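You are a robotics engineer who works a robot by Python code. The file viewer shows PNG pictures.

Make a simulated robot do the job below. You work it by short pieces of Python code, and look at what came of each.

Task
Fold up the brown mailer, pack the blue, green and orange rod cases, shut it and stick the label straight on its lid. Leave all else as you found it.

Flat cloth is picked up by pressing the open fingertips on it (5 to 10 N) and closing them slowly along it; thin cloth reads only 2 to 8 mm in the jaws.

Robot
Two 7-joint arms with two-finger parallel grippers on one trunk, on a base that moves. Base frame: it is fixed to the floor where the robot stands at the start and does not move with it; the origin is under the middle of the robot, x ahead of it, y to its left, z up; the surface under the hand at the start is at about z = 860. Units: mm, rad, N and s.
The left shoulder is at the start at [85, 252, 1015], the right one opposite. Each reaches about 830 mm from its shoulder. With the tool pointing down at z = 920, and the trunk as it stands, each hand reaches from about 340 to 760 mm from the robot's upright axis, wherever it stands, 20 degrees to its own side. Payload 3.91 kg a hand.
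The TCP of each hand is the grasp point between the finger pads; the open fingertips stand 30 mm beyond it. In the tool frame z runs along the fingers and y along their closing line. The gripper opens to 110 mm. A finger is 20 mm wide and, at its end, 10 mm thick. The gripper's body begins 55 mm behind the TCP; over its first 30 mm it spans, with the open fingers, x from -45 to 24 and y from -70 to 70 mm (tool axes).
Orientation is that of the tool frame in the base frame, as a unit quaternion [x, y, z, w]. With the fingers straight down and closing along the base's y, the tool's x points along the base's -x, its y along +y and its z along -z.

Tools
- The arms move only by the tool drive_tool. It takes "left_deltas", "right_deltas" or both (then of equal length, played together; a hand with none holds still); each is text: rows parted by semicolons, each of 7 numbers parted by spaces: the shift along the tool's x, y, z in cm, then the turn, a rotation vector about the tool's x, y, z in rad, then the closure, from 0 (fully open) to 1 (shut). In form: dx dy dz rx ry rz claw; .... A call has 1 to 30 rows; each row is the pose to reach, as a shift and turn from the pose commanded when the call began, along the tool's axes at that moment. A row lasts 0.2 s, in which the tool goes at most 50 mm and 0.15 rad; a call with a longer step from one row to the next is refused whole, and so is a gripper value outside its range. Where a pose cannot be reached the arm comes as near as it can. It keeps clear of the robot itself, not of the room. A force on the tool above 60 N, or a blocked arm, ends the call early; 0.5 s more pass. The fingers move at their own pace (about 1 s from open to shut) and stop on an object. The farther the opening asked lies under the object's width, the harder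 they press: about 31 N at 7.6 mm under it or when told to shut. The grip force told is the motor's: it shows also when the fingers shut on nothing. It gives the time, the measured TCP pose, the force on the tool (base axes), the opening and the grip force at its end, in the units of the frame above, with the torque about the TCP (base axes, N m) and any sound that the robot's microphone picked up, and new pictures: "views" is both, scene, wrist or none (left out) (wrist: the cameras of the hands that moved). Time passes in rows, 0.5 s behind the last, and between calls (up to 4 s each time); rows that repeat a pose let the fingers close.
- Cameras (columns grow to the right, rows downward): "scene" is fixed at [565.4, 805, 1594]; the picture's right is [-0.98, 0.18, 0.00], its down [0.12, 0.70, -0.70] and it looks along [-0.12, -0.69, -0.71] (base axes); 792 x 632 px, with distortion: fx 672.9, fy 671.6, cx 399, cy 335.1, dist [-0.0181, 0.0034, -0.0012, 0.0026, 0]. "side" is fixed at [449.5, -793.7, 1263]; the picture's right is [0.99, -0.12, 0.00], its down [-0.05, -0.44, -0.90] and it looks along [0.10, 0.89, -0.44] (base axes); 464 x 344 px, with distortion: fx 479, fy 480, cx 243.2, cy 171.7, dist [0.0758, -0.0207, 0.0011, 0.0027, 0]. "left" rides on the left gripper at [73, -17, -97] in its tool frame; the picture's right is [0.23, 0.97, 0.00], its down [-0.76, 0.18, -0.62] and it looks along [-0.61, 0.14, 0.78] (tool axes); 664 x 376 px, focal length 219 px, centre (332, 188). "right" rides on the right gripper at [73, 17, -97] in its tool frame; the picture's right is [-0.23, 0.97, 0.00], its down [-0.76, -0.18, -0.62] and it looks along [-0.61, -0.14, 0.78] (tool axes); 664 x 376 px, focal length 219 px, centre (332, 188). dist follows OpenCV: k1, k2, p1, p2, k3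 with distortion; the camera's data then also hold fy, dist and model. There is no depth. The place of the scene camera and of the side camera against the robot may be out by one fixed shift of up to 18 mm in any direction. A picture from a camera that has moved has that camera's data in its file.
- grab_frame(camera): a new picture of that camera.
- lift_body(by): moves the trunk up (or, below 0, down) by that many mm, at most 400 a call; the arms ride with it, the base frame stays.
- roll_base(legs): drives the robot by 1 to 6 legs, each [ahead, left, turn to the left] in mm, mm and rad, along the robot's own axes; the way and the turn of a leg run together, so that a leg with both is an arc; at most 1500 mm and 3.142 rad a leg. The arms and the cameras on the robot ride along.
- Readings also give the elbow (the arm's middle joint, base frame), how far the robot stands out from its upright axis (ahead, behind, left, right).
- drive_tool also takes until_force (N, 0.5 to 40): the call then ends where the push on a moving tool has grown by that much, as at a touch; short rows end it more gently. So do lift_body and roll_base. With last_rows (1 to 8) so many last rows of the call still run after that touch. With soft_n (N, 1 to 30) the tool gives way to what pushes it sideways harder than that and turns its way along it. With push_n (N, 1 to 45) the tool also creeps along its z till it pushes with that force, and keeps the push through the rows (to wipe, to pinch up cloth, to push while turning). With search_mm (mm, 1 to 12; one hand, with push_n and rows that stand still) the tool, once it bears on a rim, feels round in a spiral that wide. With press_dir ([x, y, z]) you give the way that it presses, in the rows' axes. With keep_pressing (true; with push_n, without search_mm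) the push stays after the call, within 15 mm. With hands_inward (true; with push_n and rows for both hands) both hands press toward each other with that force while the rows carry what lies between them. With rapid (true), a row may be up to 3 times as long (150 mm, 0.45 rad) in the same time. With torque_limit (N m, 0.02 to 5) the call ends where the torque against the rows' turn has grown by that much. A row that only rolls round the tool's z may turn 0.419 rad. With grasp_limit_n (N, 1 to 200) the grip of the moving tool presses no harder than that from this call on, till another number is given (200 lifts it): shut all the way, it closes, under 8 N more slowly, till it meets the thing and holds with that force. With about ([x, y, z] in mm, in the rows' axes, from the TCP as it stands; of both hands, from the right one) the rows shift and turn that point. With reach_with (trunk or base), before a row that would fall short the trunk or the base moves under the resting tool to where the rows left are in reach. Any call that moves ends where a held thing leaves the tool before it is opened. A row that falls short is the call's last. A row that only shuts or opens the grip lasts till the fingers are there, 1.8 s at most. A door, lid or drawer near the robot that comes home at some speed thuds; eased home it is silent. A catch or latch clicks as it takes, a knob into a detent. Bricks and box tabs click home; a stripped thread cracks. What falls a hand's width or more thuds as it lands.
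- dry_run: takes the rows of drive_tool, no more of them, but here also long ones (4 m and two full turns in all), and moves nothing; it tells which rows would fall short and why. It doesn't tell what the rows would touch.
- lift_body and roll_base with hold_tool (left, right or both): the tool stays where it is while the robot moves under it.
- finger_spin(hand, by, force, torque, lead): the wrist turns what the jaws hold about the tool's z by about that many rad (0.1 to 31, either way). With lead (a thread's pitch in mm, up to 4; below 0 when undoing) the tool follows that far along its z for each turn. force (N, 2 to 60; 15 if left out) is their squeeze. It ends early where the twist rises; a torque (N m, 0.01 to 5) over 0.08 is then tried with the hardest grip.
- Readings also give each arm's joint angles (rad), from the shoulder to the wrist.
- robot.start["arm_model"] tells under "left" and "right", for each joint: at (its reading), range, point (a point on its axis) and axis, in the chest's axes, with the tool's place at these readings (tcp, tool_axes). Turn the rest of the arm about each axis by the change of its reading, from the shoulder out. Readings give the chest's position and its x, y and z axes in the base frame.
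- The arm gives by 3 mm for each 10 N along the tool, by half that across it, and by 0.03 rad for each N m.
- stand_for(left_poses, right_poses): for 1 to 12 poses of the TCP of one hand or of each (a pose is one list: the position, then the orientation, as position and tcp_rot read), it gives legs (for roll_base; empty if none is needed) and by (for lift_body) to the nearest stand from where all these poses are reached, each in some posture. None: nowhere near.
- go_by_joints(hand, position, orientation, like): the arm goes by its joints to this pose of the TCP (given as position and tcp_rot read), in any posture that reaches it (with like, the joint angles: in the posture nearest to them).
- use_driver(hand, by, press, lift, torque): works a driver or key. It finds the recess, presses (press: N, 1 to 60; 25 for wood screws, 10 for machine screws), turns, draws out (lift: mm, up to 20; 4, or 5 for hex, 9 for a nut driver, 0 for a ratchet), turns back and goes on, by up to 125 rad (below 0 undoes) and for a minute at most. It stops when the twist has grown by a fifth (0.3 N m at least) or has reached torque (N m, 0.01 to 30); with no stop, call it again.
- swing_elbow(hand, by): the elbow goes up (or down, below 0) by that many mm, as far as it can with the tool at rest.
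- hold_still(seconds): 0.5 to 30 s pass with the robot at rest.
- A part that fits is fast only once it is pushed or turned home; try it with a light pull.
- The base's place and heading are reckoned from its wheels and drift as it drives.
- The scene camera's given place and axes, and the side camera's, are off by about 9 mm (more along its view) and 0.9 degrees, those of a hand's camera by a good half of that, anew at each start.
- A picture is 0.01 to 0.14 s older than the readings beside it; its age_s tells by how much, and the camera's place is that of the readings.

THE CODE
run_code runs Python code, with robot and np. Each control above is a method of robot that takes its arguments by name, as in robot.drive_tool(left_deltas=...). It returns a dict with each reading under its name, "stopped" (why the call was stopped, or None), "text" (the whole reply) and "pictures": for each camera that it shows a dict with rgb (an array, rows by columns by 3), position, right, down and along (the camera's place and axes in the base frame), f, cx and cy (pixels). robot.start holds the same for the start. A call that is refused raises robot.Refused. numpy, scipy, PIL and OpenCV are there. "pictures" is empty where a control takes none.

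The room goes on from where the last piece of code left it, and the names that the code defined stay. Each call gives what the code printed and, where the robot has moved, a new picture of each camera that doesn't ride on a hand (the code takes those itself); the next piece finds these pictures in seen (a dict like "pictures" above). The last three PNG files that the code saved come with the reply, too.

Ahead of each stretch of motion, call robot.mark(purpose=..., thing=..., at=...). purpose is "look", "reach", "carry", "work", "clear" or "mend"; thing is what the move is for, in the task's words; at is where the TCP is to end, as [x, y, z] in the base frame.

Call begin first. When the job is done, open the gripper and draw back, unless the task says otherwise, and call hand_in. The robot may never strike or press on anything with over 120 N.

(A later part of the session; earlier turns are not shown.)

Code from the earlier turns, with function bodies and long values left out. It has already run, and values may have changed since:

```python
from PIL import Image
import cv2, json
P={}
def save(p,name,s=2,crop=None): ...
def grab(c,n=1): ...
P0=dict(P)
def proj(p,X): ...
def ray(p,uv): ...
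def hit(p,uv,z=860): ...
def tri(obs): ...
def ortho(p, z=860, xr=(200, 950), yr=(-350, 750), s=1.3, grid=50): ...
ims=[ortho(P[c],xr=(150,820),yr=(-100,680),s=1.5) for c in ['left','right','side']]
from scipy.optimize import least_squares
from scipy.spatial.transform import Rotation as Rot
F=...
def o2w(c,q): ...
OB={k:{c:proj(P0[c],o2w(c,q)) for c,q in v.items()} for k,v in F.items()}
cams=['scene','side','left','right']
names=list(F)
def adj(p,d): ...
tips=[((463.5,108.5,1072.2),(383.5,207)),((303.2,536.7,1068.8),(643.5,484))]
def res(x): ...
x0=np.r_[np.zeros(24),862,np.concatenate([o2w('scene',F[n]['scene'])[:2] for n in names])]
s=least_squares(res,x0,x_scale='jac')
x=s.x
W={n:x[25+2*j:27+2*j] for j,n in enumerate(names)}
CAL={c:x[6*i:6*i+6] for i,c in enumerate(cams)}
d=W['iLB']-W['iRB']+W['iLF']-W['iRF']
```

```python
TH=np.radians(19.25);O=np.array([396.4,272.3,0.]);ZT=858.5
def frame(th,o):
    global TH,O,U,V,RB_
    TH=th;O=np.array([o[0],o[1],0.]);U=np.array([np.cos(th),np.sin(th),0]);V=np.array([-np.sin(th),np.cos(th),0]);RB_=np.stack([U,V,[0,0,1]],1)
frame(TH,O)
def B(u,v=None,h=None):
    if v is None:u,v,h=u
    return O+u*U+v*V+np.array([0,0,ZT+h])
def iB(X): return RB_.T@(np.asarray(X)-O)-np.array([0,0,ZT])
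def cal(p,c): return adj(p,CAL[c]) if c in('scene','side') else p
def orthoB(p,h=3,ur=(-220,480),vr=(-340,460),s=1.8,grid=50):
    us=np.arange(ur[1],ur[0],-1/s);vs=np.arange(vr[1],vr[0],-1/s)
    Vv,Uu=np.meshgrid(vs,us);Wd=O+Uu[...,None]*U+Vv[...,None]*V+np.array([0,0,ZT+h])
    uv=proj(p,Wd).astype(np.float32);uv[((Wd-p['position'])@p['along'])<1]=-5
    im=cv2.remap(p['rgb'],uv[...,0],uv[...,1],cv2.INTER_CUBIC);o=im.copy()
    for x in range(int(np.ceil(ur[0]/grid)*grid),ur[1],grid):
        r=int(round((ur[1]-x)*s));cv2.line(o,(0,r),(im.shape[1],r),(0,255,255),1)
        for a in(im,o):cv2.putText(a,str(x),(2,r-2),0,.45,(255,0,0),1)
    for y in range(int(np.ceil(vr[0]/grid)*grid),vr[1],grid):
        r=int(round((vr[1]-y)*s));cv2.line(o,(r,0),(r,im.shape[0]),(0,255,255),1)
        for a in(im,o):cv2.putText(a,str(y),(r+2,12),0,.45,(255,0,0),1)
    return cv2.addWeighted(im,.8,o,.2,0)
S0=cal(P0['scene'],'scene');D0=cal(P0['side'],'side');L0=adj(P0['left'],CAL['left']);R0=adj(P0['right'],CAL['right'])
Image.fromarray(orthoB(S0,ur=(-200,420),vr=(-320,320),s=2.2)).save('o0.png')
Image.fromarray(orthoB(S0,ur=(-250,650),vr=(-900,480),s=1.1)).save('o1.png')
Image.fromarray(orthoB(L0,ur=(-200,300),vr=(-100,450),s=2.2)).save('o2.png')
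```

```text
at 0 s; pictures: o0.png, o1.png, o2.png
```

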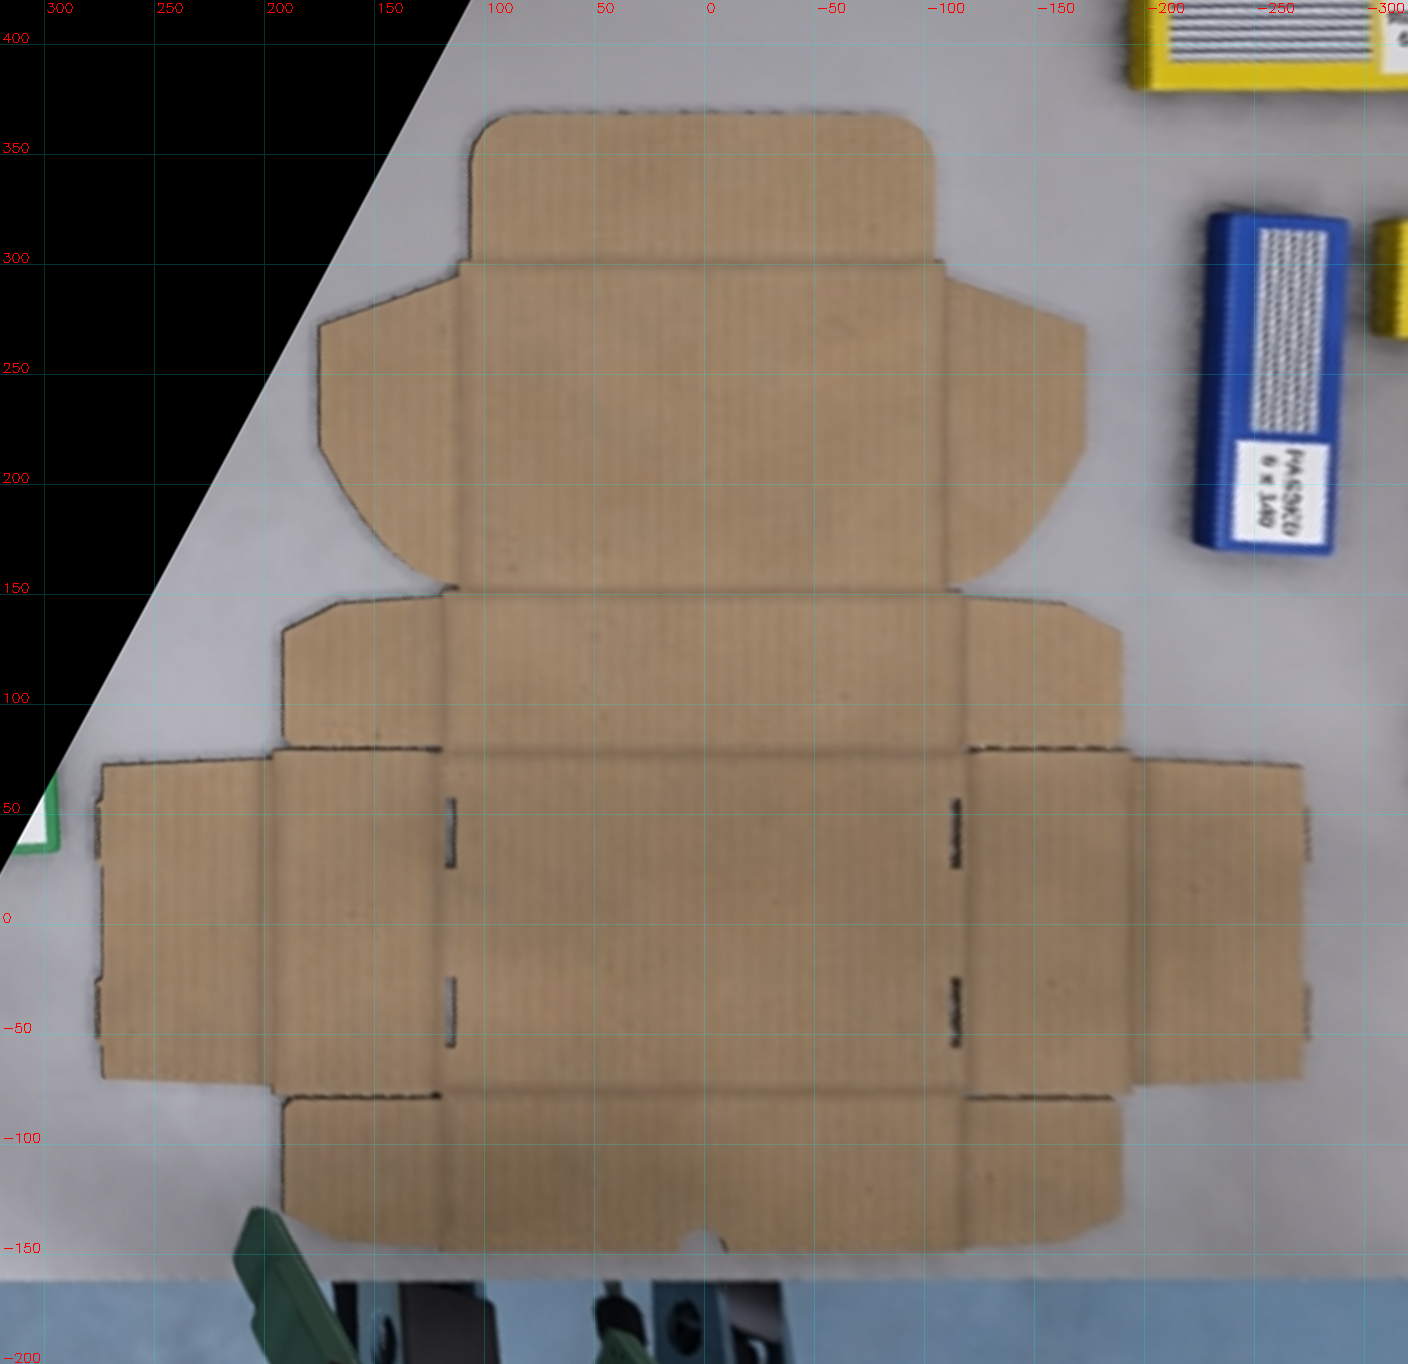

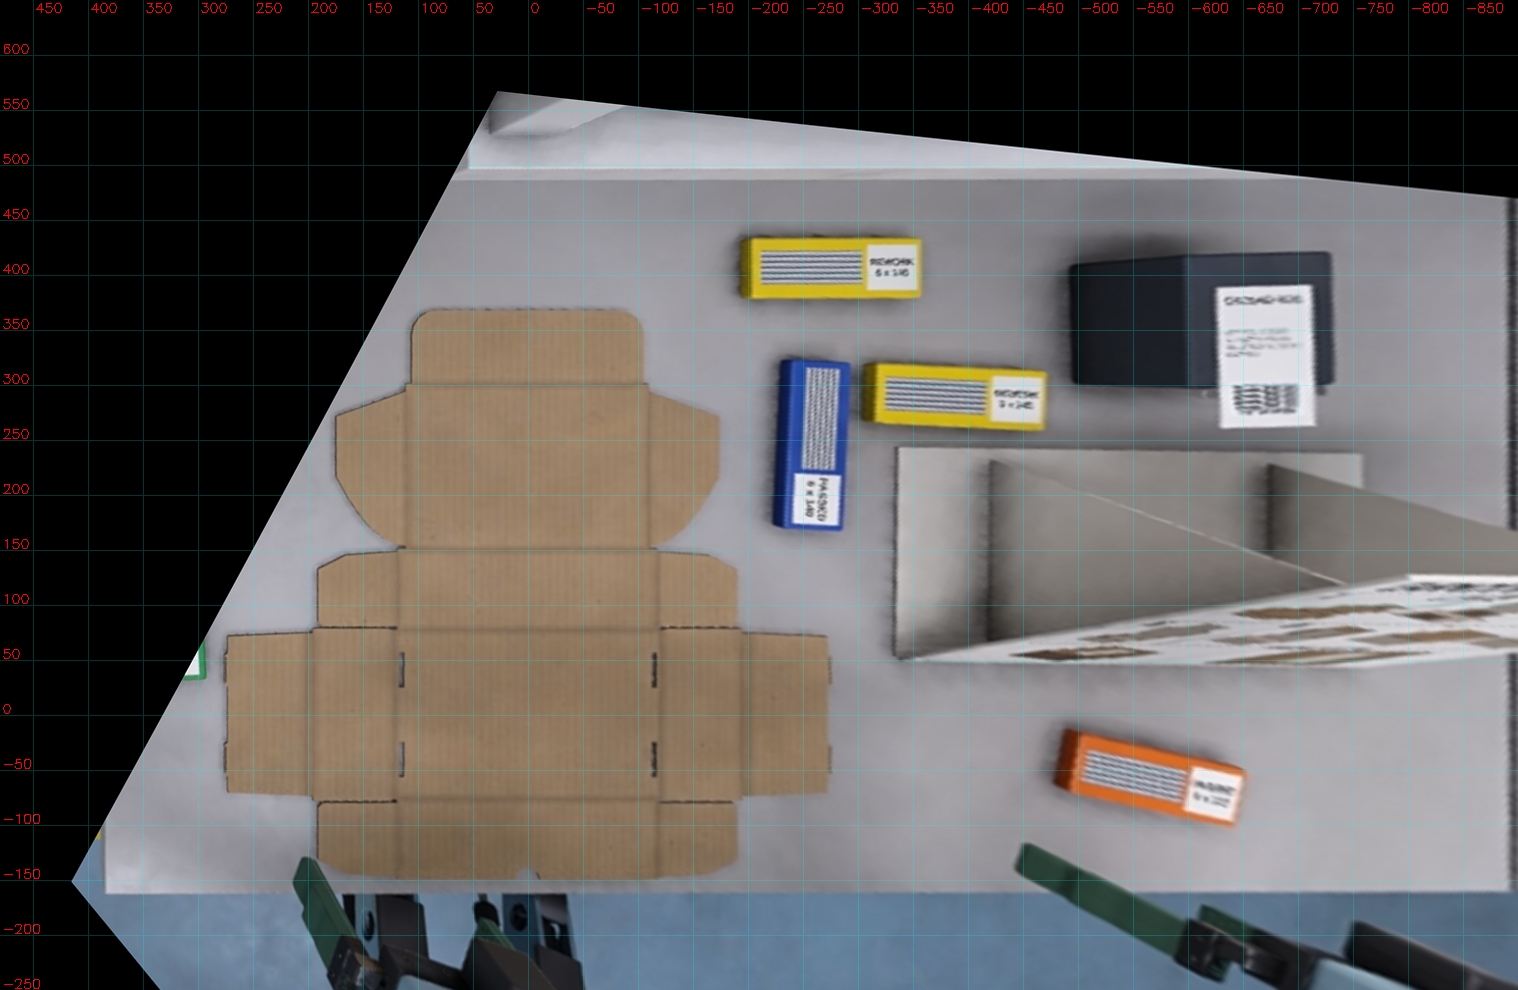

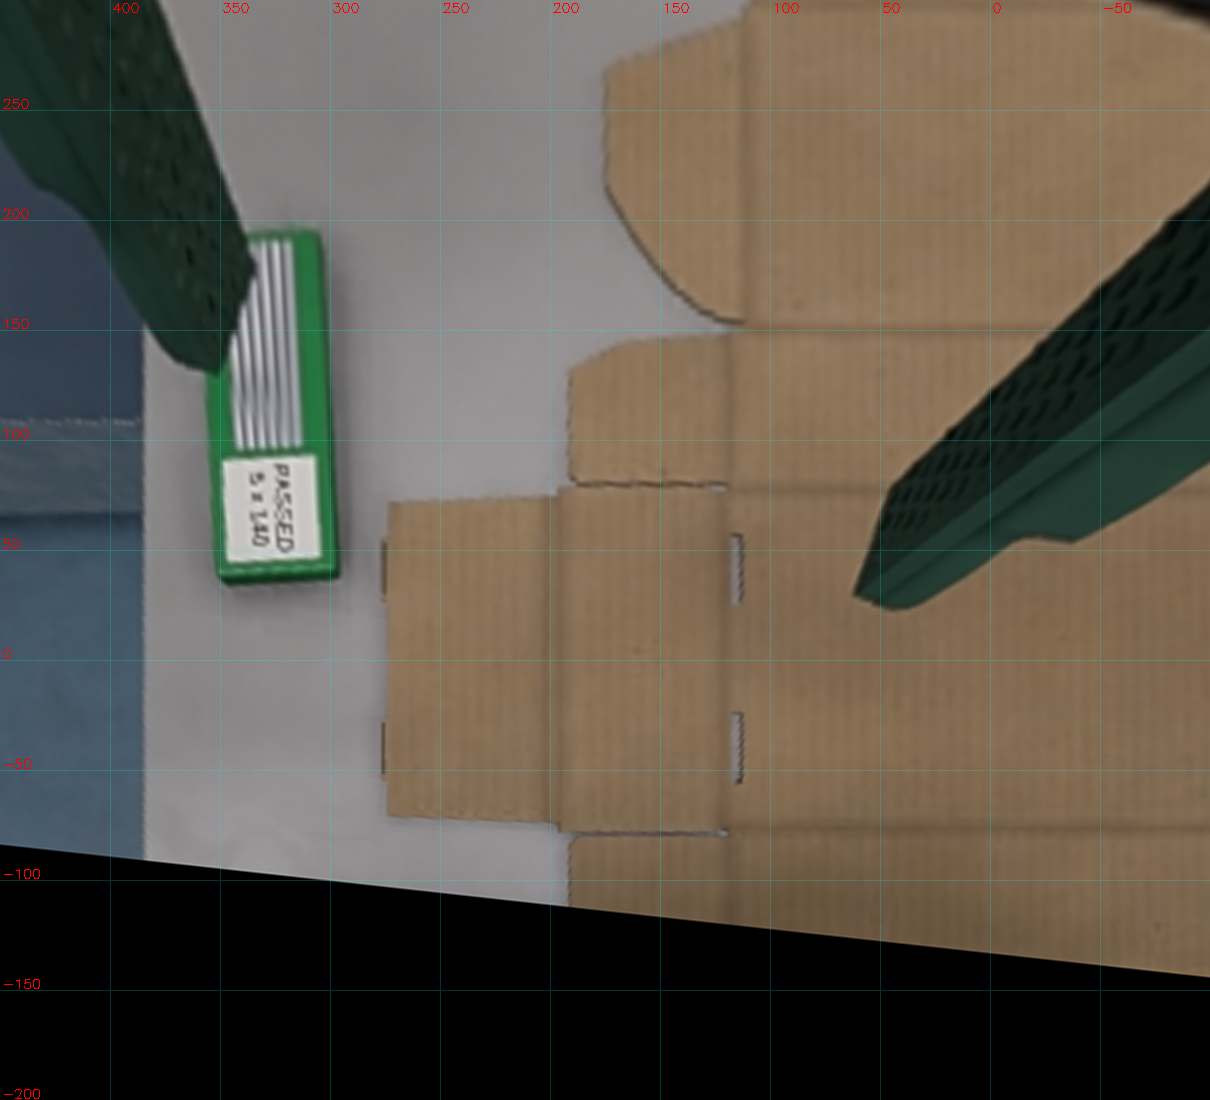

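```python
from scipy.spatial.transform import Slerp
ST=dict(robot.start);AM=robot.start['arm_model']
def Rz(a):return Rot.from_rotvec([0,0,np.radians(a)]).as_matrix()
def Ru(a):return Rot.from_rotvec([np.radians(a),0,0]).as_matrix()
def Rv(a):return Rot.from_rotvec([0,np.radians(a),0]).as_matrix()
DOWN=np.diag([-1.,1,-1])
def ori(yaw=0,left=0,back=0):
    # blank frame. left: wrist leans to +v; back: wrist leans to the robot (-u)
    return Rv(-back)@Ru(-left)@Rz(yaw)@DOWN
def fk(hand,q):
    m=AM[hand];R=np.eye(3);t=np.zeros(3);pts=[];axs=[]
    for i in range(7):
        p=np.array(m['point'][i]);a=np.array(m['axis'][i]);a=a/np.linalg.norm(a)
        pts.append(R@p+t);axs.append(R@a)
        Ri=Rot.from_rotvec(a*(q[i]-m['at'][i])).as_matrix()
        t=t+R@(p-Ri@p);R=R@Ri
    return R@np.array(m['tcp'])+t,R@np.array(m['tool_axes']).T,np.array(pts),np.array(axs)
def ik(hand,pos,R,q0,chest=None):
    cp,cR=chest if chest else (np.array(ST['chest position']),np.array(ST['chest axes']).T)
    p=cR.T@(pos-cp);Rt=cR.T@R;rg=np.array(AM[hand]['range']);q0=np.clip(np.array(q0),rg[:,0]+.031,rg[:,1]-.031)
    def f(q):
        a,b,_,_=fk(hand,q);return np.r_[a-p,200*Rot.from_matrix(b@Rt.T).as_rotvec(),0.7*(q-q0),0.7*(q-rg.mean(1))]
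    s=least_squares(f,q0,bounds=(rg[:,0]+.03,rg[:,1]-.03));pts=fk(hand,s.x)[2]@cR.T+cp
    return s.x,np.linalg.norm(s.fun[:6]),pts
print(fk('left',AM['left']['at'])[:2])
def rel(ub,vb,tip,R):
    R=np.array(R);p=np.array([tip[0]-ub,tip[1]-vb,tip[2]+ZT])-30*R[:,2];return list(p)+list(Rot.from_matrix(R).as_quat())
for ub in(-440,-470,-500):
    Lp=[rel(ub,0,(-160,60,0),ori()),rel(ub,0,(-40,70,40),ori(0,15)),rel(ub,0,(0,285,0),ori()),rel(ub,0,(245,180,0),ori()),rel(ub,0,(245,140,20),ori(-90,50))]
    Rp=[rel(ub,0,(0,-55,3),ori(0,-30))]
    for i,p in enumerate(Lp):
        r=robot.stand_for(left_poses=[p]);print(ub,i,r.get('legs'),r.get('by'))
    r=robot.stand_for(left_poses=Lp,right_poses=Rp);print(ub,r['text'])
```

```text
(array([151.6, 471. , 193.3]), array([[-0.82 ,  0.   ,  0.572],
       [ 0.   ,  1.   ,  0.   ],
       [-0.572,  0.   , -0.82 ]]))
-440 0 [] 100.0
-440 1 [] 0.0
-440 2 [] 0.0
-440 3 [[150.0, -75.0, 0.0]] 0.0
-440 4 [[150.0, -75.0, 0.0]] 0.0
-440 legs: [[0.0, 150.0, 0.0], [0.0, 0.0, -0.524]]
by: 100.0
-470 0 [] 0.0
-470 1 [] -100.0
-470 2 [] 0.0
-470 3 [[150.0, -75.0, 0.0]] 0.0
-470 4 [[150.0, -75.0, 0.0]] 0.0
-470 legs: [[75.0, 75.0, 0.0], [0.0, 0.0, -0.262]]
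by: 100.0
-500 0 [] 0.0
-500 1 [] 100.0
-500 2 [] 0.0
-500 3 [[150.0, -75.0, 0.0]] 0.0
-500 4 [[75.0, 0.0, 0.0], [0.0, 0.0, -0.524]] 0.0
-500 legs: [[150.0, 75.0, 0.0], [0.0, 0.0, -0.262]]
by: 200.0
at 0 s; pictures: scene, side
```

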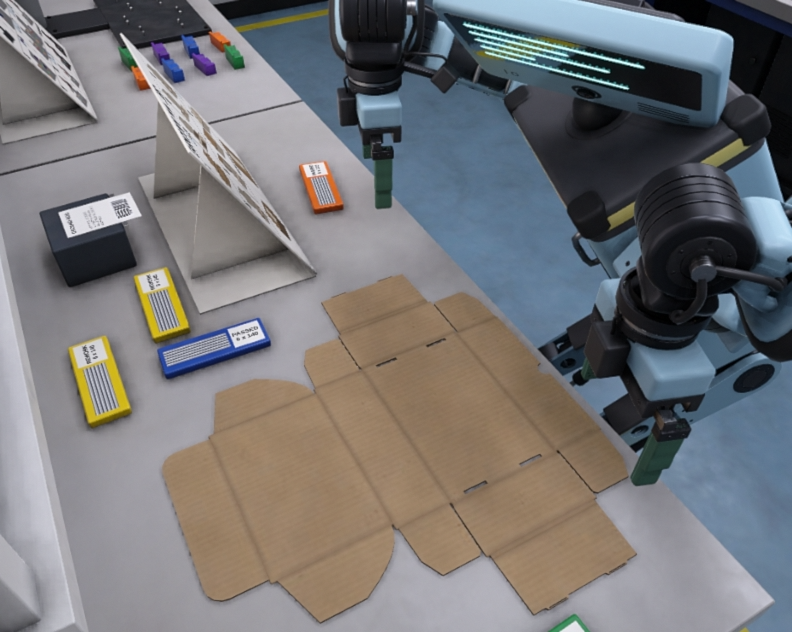

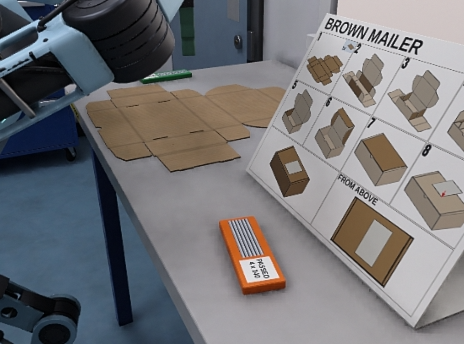

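```python
save(P0['side'],'a.png',7,(75,65,265,185))
save(P0['scene'],'b.png',5,(540,250,760,500))
save(P0['scene'],'c.png',6,(310,0,480,220))
```

```text
at 0 s; pictures: a.png, b.png, c.png
```

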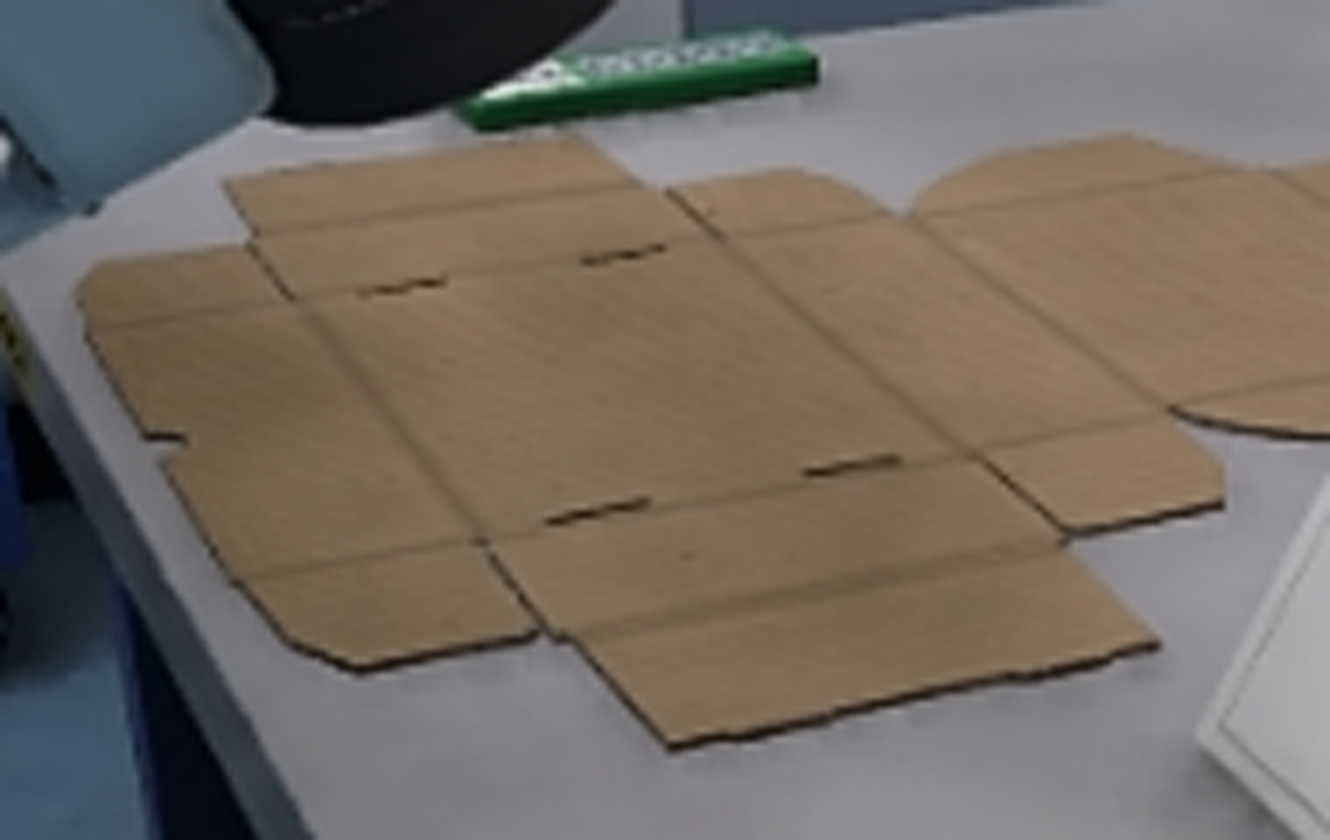

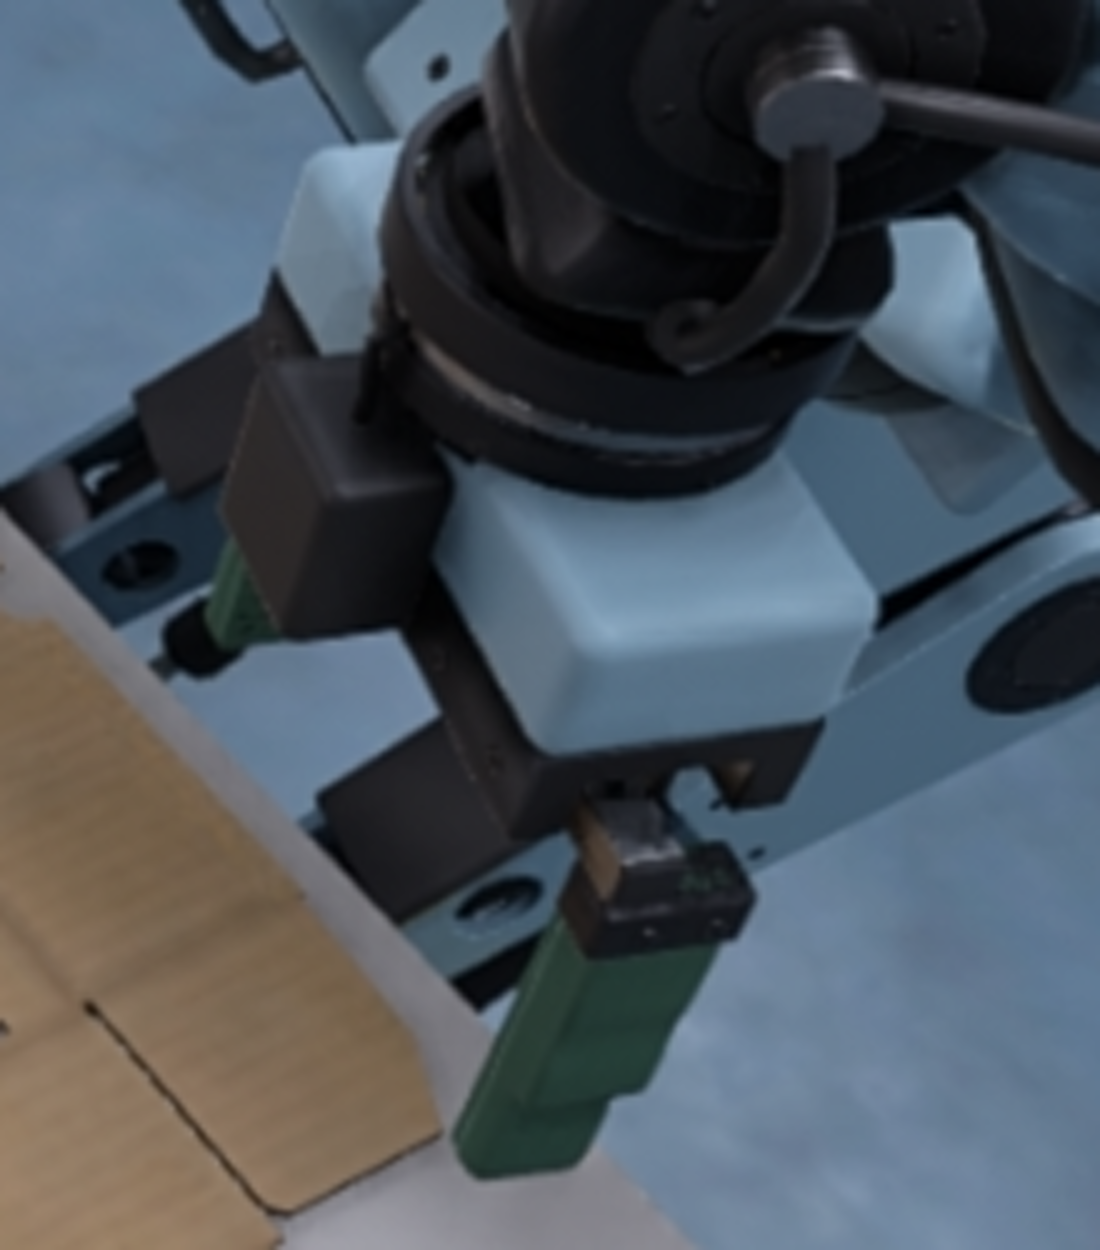

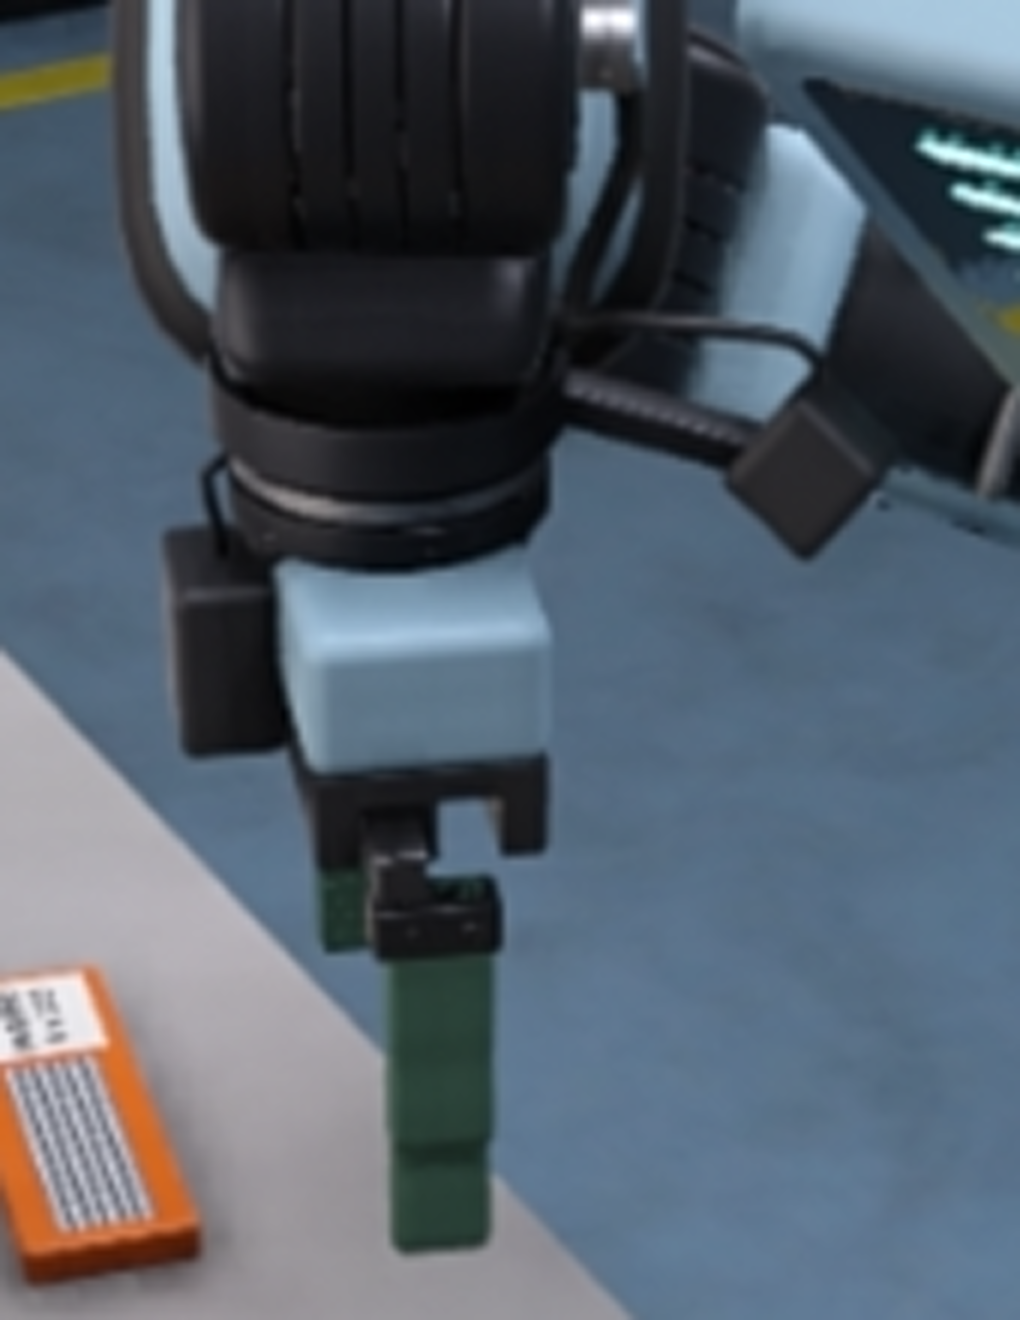

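```python
def toolplane(p,hand,xp=10,s=9,yr=(-85,85),zr=(-60,45)):
    pos=np.array(ST[hand+'_position']);R=Rot.from_quat(ST[hand+'_tcp_rot']).as_matrix()
    ys=np.arange(yr[0],yr[1],1/s);zs=np.arange(zr[0],zr[1],1/s);Y,Z=np.meshgrid(ys,zs)
    Wd=pos+np.stack([np.full_like(Y,xp),Y,Z],-1)@R.T;uv=proj(p,Wd).astype(np.float32)
    im=cv2.remap(p['rgb'],uv[...,0],uv[...,1],cv2.INTER_CUBIC);im=np.clip(255*(im/255.)**0.6,0,255).astype(np.uint8);o=im.copy()
    for y in range(-80,85,10):cv2.line(o,(int((y-yr[0])*s),0),(int((y-yr[0])*s),2000),(255,255,0),1);cv2.putText(im,str(y),(int((y-yr[0])*s),12),0,.45,(255,0,0))
    for z in range(-60,45,10):cv2.line(o,(0,int((z-zr[0])*s)),(2000,int((z-zr[0])*s)),(255,255,0),1);cv2.putText(im,str(z),(0,int((z-zr[0])*s)),0,.45,(255,0,0))
    return cv2.addWeighted(im,.75,o,.25,0)
Image.fromarray(toolplane(P0['left'],'left')).save('a.png')
Image.fromarray(toolplane(P0['right'],'right')).save('b.png')
qL=ST['left_joint angles'];qR=ST['right_joint angles']
for ub in(-440,-480):
  for hand,q,tip,R in [('left',qL,(-160,60,0),ori()),('left',qL,(-160,60,0),ori(-90)),('left',qL,(-40,70,40),ori(0,15)),('left',qL,(0,285,0),ori()),('left',qL,(245,180,0),ori()),('left',qL,(225,140,20),ori(-90,50)),('right',qR,(0,-55,3),ori(0,-30))]:
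    p=rel(ub,0,tip,R);qq,e,pts=ik(hand,np.array(p[:3]),R,q);print(ub,hand,tip,round(e,1),qq.round(2),pts[3].round())
```

```text
-440 left (-160, 60, 0) 43.4 [-0.67  2.54  1.57  2.48  1.86 -1.34  1.86] [ 364.  417. 1099.]
-440 left (-160, 60, 0) 43.3 [-0.67  2.54  1.57  2.48  1.86 -1.34  0.29] [ 364.  417. 1098.]
-440 left (-40, 70, 40) 0.0 [-0.33  2.54  1.2   2.17  2.06 -1.05  1.39] [ 325.  419. 1179.]
-440 left (0, 285, 0) 0.0 [ 0.09  2.41  0.44  2.14  2.1  -1.03  0.82] [ 236.  466. 1224.]
-440 left (245, 180, 0) 60.4 [-0.86  2.54  1.57  1.35  1.62 -1.44  0.75] [ 375.  417. 1046.]
-440 left (225, 140, 20) 0.2 [-0.91  2.54  1.49  1.06  2.46 -1.21 -1.29] [ 376.  417. 1027.]
-440 right (0, -55, 3) 0.0 [ 1.88  0.68 -1.1   2.12 -1.53  1.41 -1.76] [ 352. -441.  946.]
-480 left (-160, 60, 0) 37.4 [-0.71  2.54  1.57  2.41  1.81 -1.39  1.8 ] [ 367.  417. 1088.]
-480 left (-160, 60, 0) 37.4 [-0.71  2.54  1.57  2.41  1.81 -1.39  0.23] [ 367.  417. 1088.]
-480 left (-40, 70, 40) 0.1 [-0.46  2.54  1.29  2.04  2.01 -1.16  1.32] [ 344.  418. 1148.]
-480 left (0, 285, 0) 0.0 [-0.01  2.45  0.49  1.98  2.14 -1.05  0.74] [ 261.  452. 1217.]
-480 left (245, 180, 0) 84.0 [-0.87  2.54  1.57  1.3   1.6  -1.36  0.69] [ 375.  417. 1043.]
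-480 left (225, 140, 20) 27.8 [-0.96  2.54  1.57  1.03  2.39 -1.16 -1.28] [ 376.  417. 1016.]
-480 right (0, -55, 3) 0.0 [ 1.9   0.65 -1.12  1.97 -1.51  1.41 -1.88] [ 360. -431.  952.]
at 0 s; pictures: a.png, b.png
```

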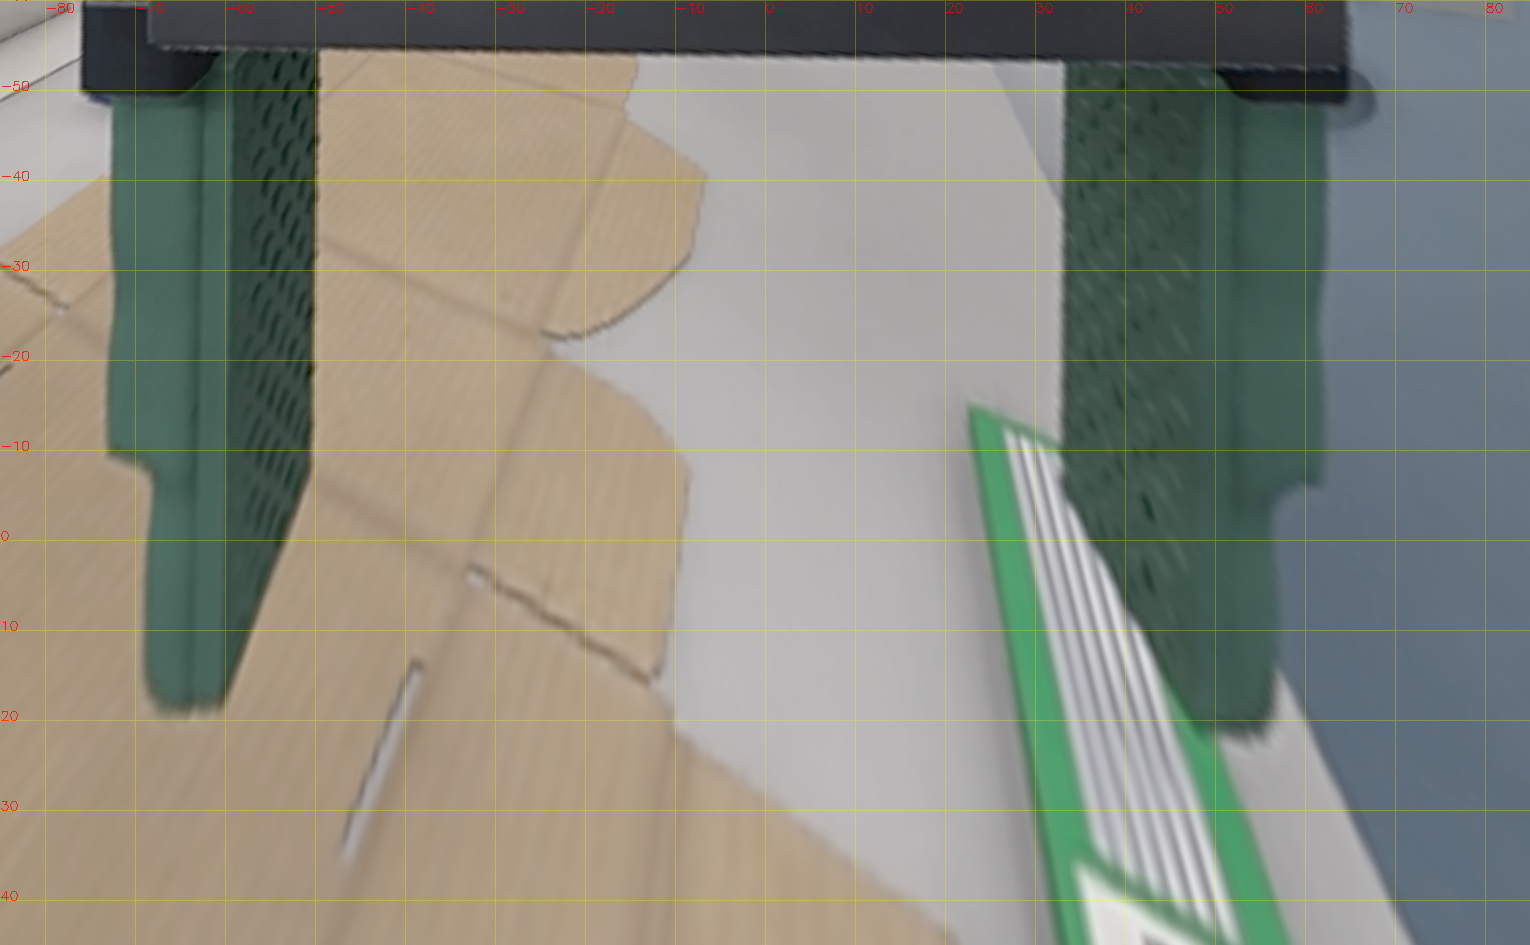

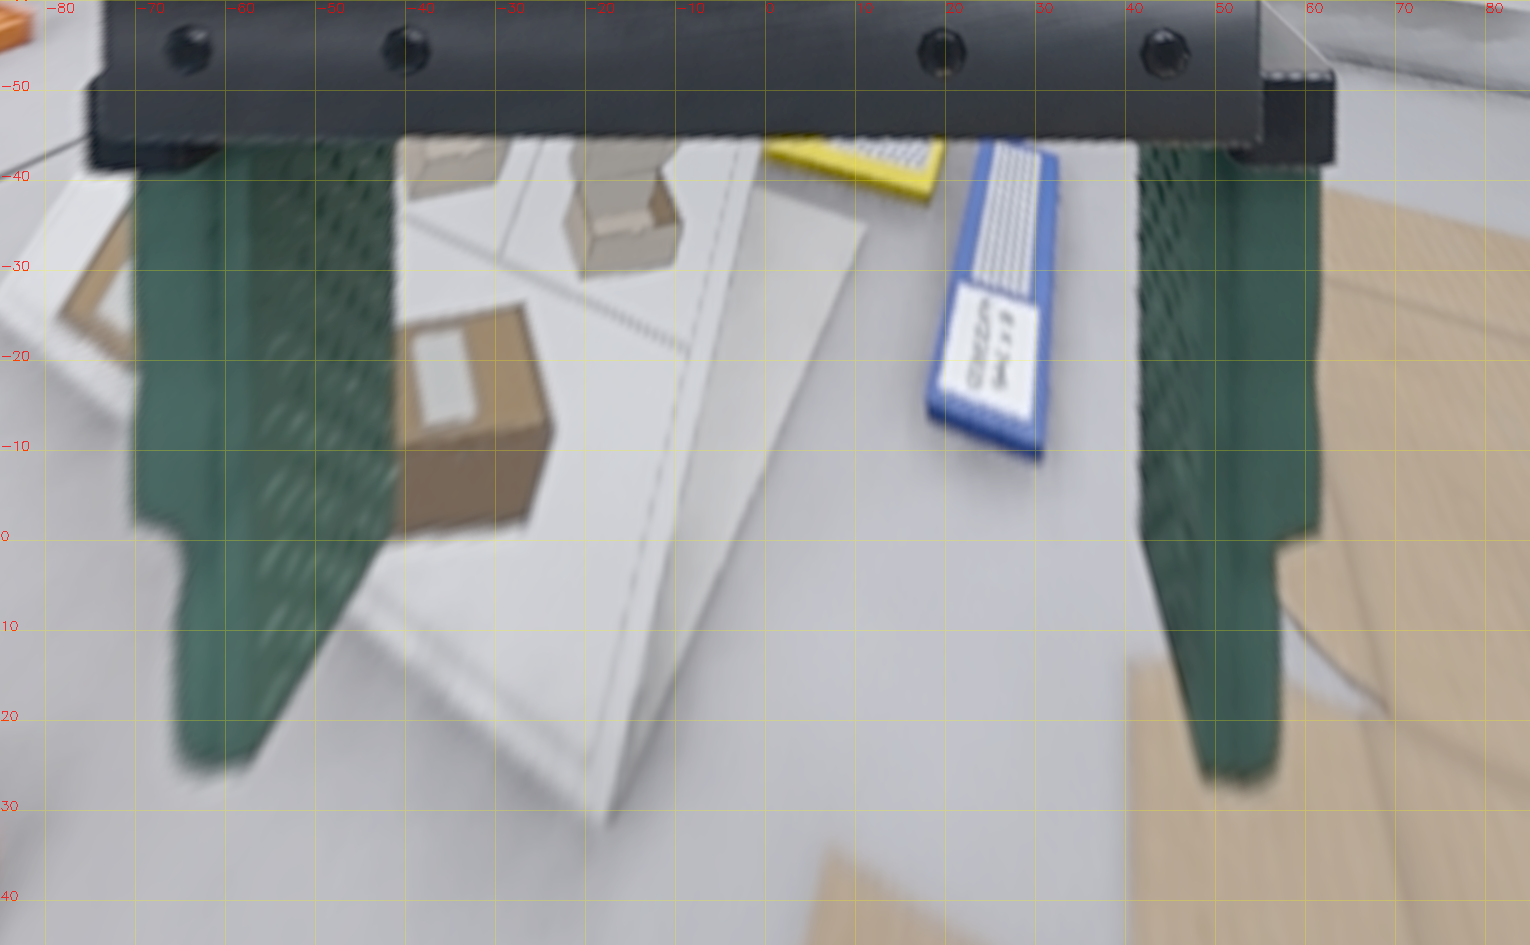

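```python
def tpose(hand,st=None):
    st=st or ST;return np.array(st[hand+'_position']),Rot.from_quat(st[hand+'_tcp_rot']).as_matrix()
FT={'left':[((10,-55),(-60,18.5)),((10,55),(48,21.5)),((-10,-55),(-50.3,-8.5)),((-10,55),(33,-6))],
    'right':[((10,-55),(-57,25)),((10,55),(48.3,26.5)),((-10,-55),(-41.5,-1)),((-10,55),(41.5,0))]}
FO={}
for h in FT:
    p,R=tpose(h);FO[h]=[(a,proj(P0[h],p+R@np.array([10,b[0],b[1]]))) for a,b in FT[h]]
def res2(x):
    r=list(res(x[:-1]));zt=x[-1]
    for i,h in((2,'left'),(3,'right')):
        p,R=tpose(h,robot.start);C=adj(P0[h],x[6*i:6*i+6])
        for a,uv in FO[h]: r+=list((proj(C,p+R@np.array([a[0],a[1],zt]))-uv)/1.0)
    r.append((zt-29.5)/1);return np.array(r)
s=least_squares(res2,np.r_[x,30],x_scale='jac');x2=s.x
print(s.cost,x2[24],x2[-1]);print(x2[:24].reshape(4,6))
W={n:x2[25+2*j:27+2*j] for j,n in enumerate(names)}
c=(W['RB']+W['RF']+W['LB']+W['LF'])/4;d=W['iLB']-W['iRB']+W['iLF']-W['iRF'];print(c,np.degrees(np.arctan2(-d[0],d[1])),np.linalg.norm(W['RF']-W['LF']))
print('leg',iB(hit(D0,(119,326),0)),iB(hit(D0,(133,323),0)))
rng=np.random.default_rng(0)
def gik(hand,pos,R,chest=None,n=14):
    rg=np.array(AM[hand]['range']);out=[]
    for i in range(n):
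        q,e,pts=ik(hand,pos,R,rng.uniform(rg[:,0],rg[:,1]),chest)
        if e<1.5: out.append((round(np.minimum(q-rg[:,0],rg[:,1]-q).min(),2),q.round(2),pts[3].round()))
    out.sort(key=lambda a:-a[0]);return out
ch=(np.array([69,0,1127.]),np.array(ST['chest axes']).T)
for hand,tip,R in [('left',(-160,60,0),ori()),('left',(0,285,0),ori()),('left',(225,180,0),ori()),('left',(225,140,20),ori(-90,50))]:
    p=rel(-440,0,tip,R);print(tip)
    for o in gik(hand,np.array(p[:3]),R,ch)[:4]:print('  ',o)
```

```text
34.70739718624851 862.1172312689959 28.88497137151377
[[ -5.705  -0.765 -29.75    0.009   0.003   0.013]
 [  5.619  -0.045  -9.916  -0.008   0.003  -0.006]
 [ -1.228   5.061  -6.2     0.012  -0.     -0.004]
 [ -1.383   5.09    2.069   0.003   0.002  -0.001]]
[396.379 273.488] 19.157428643581763 238.2815698023662
leg [-125.735  311.171 -858.5  ] [ -78.224  302.882 -858.5  ]
(-160, 60, 0)
   (np.float64(0.07), array([ 2.42,  0.29, -1.91,  2.45,  1.52, -1.22,  2.12]), array([ 405.,  322., 1185.]))
   (np.float64(0.07), array([ 1.9 ,  0.36, -1.5 ,  2.45, -1.76,  1.75, -1.09]), array([ 395.,  342., 1030.]))
   (np.float64(0.07), array([ 2.29,  0.33, -1.81,  2.45, -1.66,  1.36, -1.03]), array([ 408.,  333., 1144.]))
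   (np.float64(0.07), array([ 2.21,  0.35, -1.74,  2.45, -1.68,  1.45, -1.04]), array([ 408.,  338., 1119.]))
(0, 285, 0)
   (np.float64(0.36), array([-0.42,  2.18,  0.78,  2.15,  1.66, -1.14,  1.05]), array([ 274.,  513., 1205.]))
   (np.float64(0.28), array([-0.28,  2.28,  0.59,  2.15,  1.74, -1.  ,  1.03]), array([ 280.,  493., 1242.]))
   (np.float64(0.06), array([ 1.36,  0.92, -0.69,  2.15, -1.88,  1.95, -2.18]), array([251., 505., 973.]))
   (np.float64(0.03), array([ 1.34,  0.9 , -0.66,  2.15,  1.24, -1.98,  0.95]), array([250., 501., 966.]))
(225, 180, 0)
   (np.float64(0.53), array([ 2.16,  0.37, -1.65,  1.04, -1.55,  1.48, -2.47]), array([ 406.,  346., 1105.]))
   (np.float64(0.51), array([ 2.14,  0.38, -1.62,  1.04, -1.57,  1.5 , -2.47]), array([ 406.,  346., 1101.]))
   (np.float64(0.29), array([ 1.92,  0.34, -1.16,  1.04,  1.2 , -1.71,  0.63]), array([ 401.,  337., 1045.]))
   (np.float64(0.19), array([ 1.83,  0.29, -0.94,  1.04,  1.  , -1.82,  0.57]), array([ 398.,  323., 1020.]))
(225, 140, 20)
   (np.float64(0.84), array([ 1.99,  0.58, -1.5 ,  1.  , -0.83,  1.17,  1.76]), array([ 376.,  408., 1061.]))
   (np.float64(0.69), array([ 1.8 ,  0.53, -1.1 ,  1.  , -1.17,  1.31,  1.86]), array([ 369.,  398., 1017.]))
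   (np.float64(0.55), array([ 1.68,  0.45, -0.77,  1.  ,  1.71, -1.46, -1.24]), array([366., 378., 985.]))
   (np.float64(0.5), array([ 1.64,  0.42, -0.67,  1.  , -1.52,  1.5 ,  1.91]), array([365., 370., 977.]))
at 0 s; pictures: none, as the robot has not moved
```

```python
CAL={c:x2[6*i:6*i+6] for i,c in enumerate(cams)}
frame(np.radians(19.2),(396.4,273.5));ZT=860.3
S0=cal(P0['scene'],'scene');D0=cal(P0['side'],'side')
# hand camera mounts in the tool frame
MOUNT={}
for h in('left','right'):
    p,R=tpose(h,robot.start);C=adj(P0[h],CAL[h]);MOUNT[h]=(R.T@(C['position']-p),R.T@np.stack([C['right'],C['down'],C['along']],1));print(h,MOUNT[h][0])
def pose(tip,R):
    Rw=RB_@R;return list(B(tip)-30*Rw[:,2])+list(Rot.from_matrix(Rw).as_quat())
T={'left':[((40,70,2),ori(0,30)),((225,180,0),ori(0)),((225,140,20),ori(-90,50)),((0,285,0),ori()),((0,110,5),ori()),((-95,175,10),ori()),((-30,100,10),ori()),((100,175,10),ori(0,20)),((115,325,3),ori()),((245,-255,3),ori())],
'right':[((-160,-50,0),ori()),((-160,-50,0),ori(0,-20)),((-45,-50,40),ori(0,-20)),((-20,-55,2),ori(0,-30)),((0,-285,0),ori()),((0,-110,5),ori()),((100,-175,10),ori(0,-20)),((245,-255,3),ori()),((245,-255,3),ori(0,0,20)),((-55,-560,3),ori(90))]}
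for h in T:
    for tip,R in T[h]:
        p=pose(tip,R);r=robot.stand_for(**{h+'_poses':[p]});g=gik(h,np.array(p[:3]),RB_@R,ch,6)
        print(h,tip,r.get('legs'),r.get('by'),g[0] if g else None)
print('wheel',hit(D0,(55,328),80),hit(D0,(55,328),250))
```

```text
left [ 72.928 -12.339 -90.8  ]
right [ 75.127  21.34  -99.62 ]
left (40, 70, 2) [] 0.0 (np.float64(0.37), array([ 0.66,  1.71, -0.35,  2.14,  1.95, -0.87,  0.67]), array([ 112.,  583., 1153.]))
left (225, 180, 0) [[0.0, 75.0, 0.0]] 0.0 (np.float64(0.39), array([-0.38,  2.17,  0.49,  1.36,  2.05, -1.11,  0.43]), array([ 267.,  518., 1204.]))
left (225, 140, 20) [[75.0, 75.0, 0.0]] 0.0 (np.float64(0.63), array([ 1.67,  1.22, -1.12,  1.08, -0.82,  1.38,  1.59]), array([ 212.,  556., 1059.]))
left (0, 285, 0) [] 0.0 (np.float64(0.37), array([ 1.14,  2.04, -0.98,  2.13, -1.41,  1.03, -2.63]), array([  35.,  560., 1234.]))
left (0, 110, 5) [] 0.0 (np.float64(0.17), array([ 0.92,  1.44, -0.37,  2.35,  1.45, -1.62,  1.15]), array([ 128.,  581., 1074.]))
left (-95, 175, 10) [] -100.0 None
left (-30, 100, 10) [] 0.0 (np.float64(0.06), array([ 1.13,  1.52, -0.61,  2.46,  1.48, -1.56,  1.25]), array([ 124.,  583., 1098.]))
left (100, 175, 10) [] 0.0 (np.float64(0.63), array([ 0.22,  1.47,  0.35,  1.84,  1.77, -1.38,  0.54]), array([ 103.,  584., 1084.]))
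left (115, 325, 3) [] 0.0 (np.float64(0.77), array([ 0.71,  1.79, -0.43,  1.63,  1.78, -1.24,  0.3 ]), array([ 107.,  580., 1177.]))
left (245, -255, 3) [[150.0, -75.0, 0.0]] 0.0 (np.float64(0.26), array([ 2.09, -0.08, -1.27,  0.3 , -1.89,  1.57, -2.44]), array([ 414.,  197., 1093.]))
right (-160, -50, 0) [] 200.0 (np.float64(0.03), array([ 2.27, -0.37, -1.72,  1.73, -1.51,  1.37, -1.39]), array([ 384., -104., 1139.]))
right (-160, -50, 0) [] 100.0 (np.float64(0.28), array([ 1.86, -0.12, -1.52,  1.95,  1.26, -1.42,  1.7 ]), array([ 396., -181., 1015.]))
right (-45, -50, 40) [] 0.0 (np.float64(0.24), array([ 2.11, -0.17, -1.53,  1.55, -1.57,  1.27, -1.77]), array([ 408., -168., 1095.]))
right (-20, -55, 2) [] 0.0 (np.float64(0.32), array([ 1.87, -0.09, -1.43,  1.52,  1.43, -1.22,  1.2 ]), array([ 400., -194., 1018.]))
right (0, -285, 0) [] 0.0 (np.float64(0.6), array([ 2.24,  0.21, -1.75,  1.64, -1.52,  1.4 , -2.05]), array([ 417., -291., 1130.]))
right (0, -110, 5) [[0.0, 75.0, 0.0]] 0.0 (np.float64(0.14), array([ 2.19, -0.27, -1.68,  1.29, -1.53,  1.47, -1.92]), array([ 399., -136., 1115.]))
right (100, -175, 10) [[75.0, 75.0, 0.0]] 0.0 (np.float64(0.31), array([ 2.21, -0.1 , -1.76,  1.04, -1.18,  1.18, -2.43]), array([ 414., -191., 1120.]))
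right (245, -255, 3) [[150.0, 75.0, 0.0], [0.0, 0.0, 0.262]] 0.0 None
right (245, -255, 3) [[75.0, 75.0, 0.0], [0.0, 0.0, 0.262]] 0.0 None
right (-55, -560, 3) [] 0.0 (np.float64(0.36), array([ 1.92,  0.89, -1.32,  1.8 ,  1.42, -1.65, -1.02]), array([ 312., -492., 1063.]))
wheel [-12.996 465.73   80.   ] [ 54.842 283.21  250.   ]
at 0 s; pictures: scene, side
```

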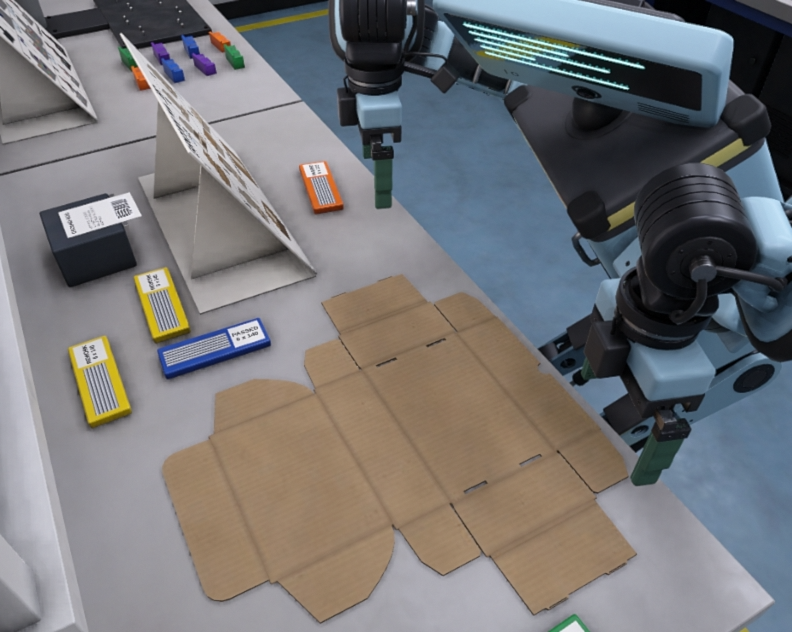

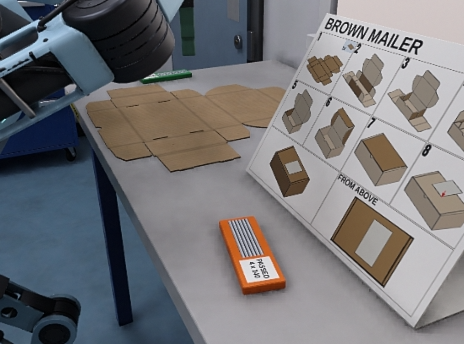

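```python
def upd(r):
    for k,v in r.items():
        if k not in('pictures','text'):ST[k]=v
    return r
robot.mark(purpose='reach',thing='brown mailer',at=[303,472,1230])
r=upd(robot.lift_body(by=130));print(r['text'])
```

```text
clock: 2.1
left_position: [304.1, 470.9, 1227.9]
left_tcp_rot: [0.0, 1.0, 0.0, 0.0]
left_force: [-0.2, -0.6, 0.6]
left_ft_torque: [0.0, -0.01, 0.03]
left_opening: 109.8
left_gripper_force: 0.0
left_joint angles: [0.86, 2.072, 0.112, 1.874, 2.211, -1.901, 0.337]
left_elbow: [28.1, 543.0, 1300.4]
right_position: [463.1, 43.3, 1231.6]
right_tcp_rot: [0.001, 1.0, 0.0, 0.002]
right_force: [0.8, 0.0, 0.6]
right_ft_torque: [0.03, -0.02, -0.03]
right_opening: 110.0
right_gripper_force: 0.1
right_joint angles: [2.45, -0.026, -1.246, 1.143, -1.29, 2.009, -1.838]
right_elbow: [363.6, -215.7, 1281.9]
trunk travel left (down, up): [-405.0, 109.0]
robot x, y, heading: [1.6, 1.0, 0.004]
stands out: [509.0, 290.0, 618.0, 312.0]
chest position: [44.8, -0.4, 1148.3]
chest axes: [[0.8952, -0.0001, -0.4457], [0.0, 1.0, -0.0001], [0.4457, 0.0, 0.8952]]
at 2 s; pictures: scene, side
```

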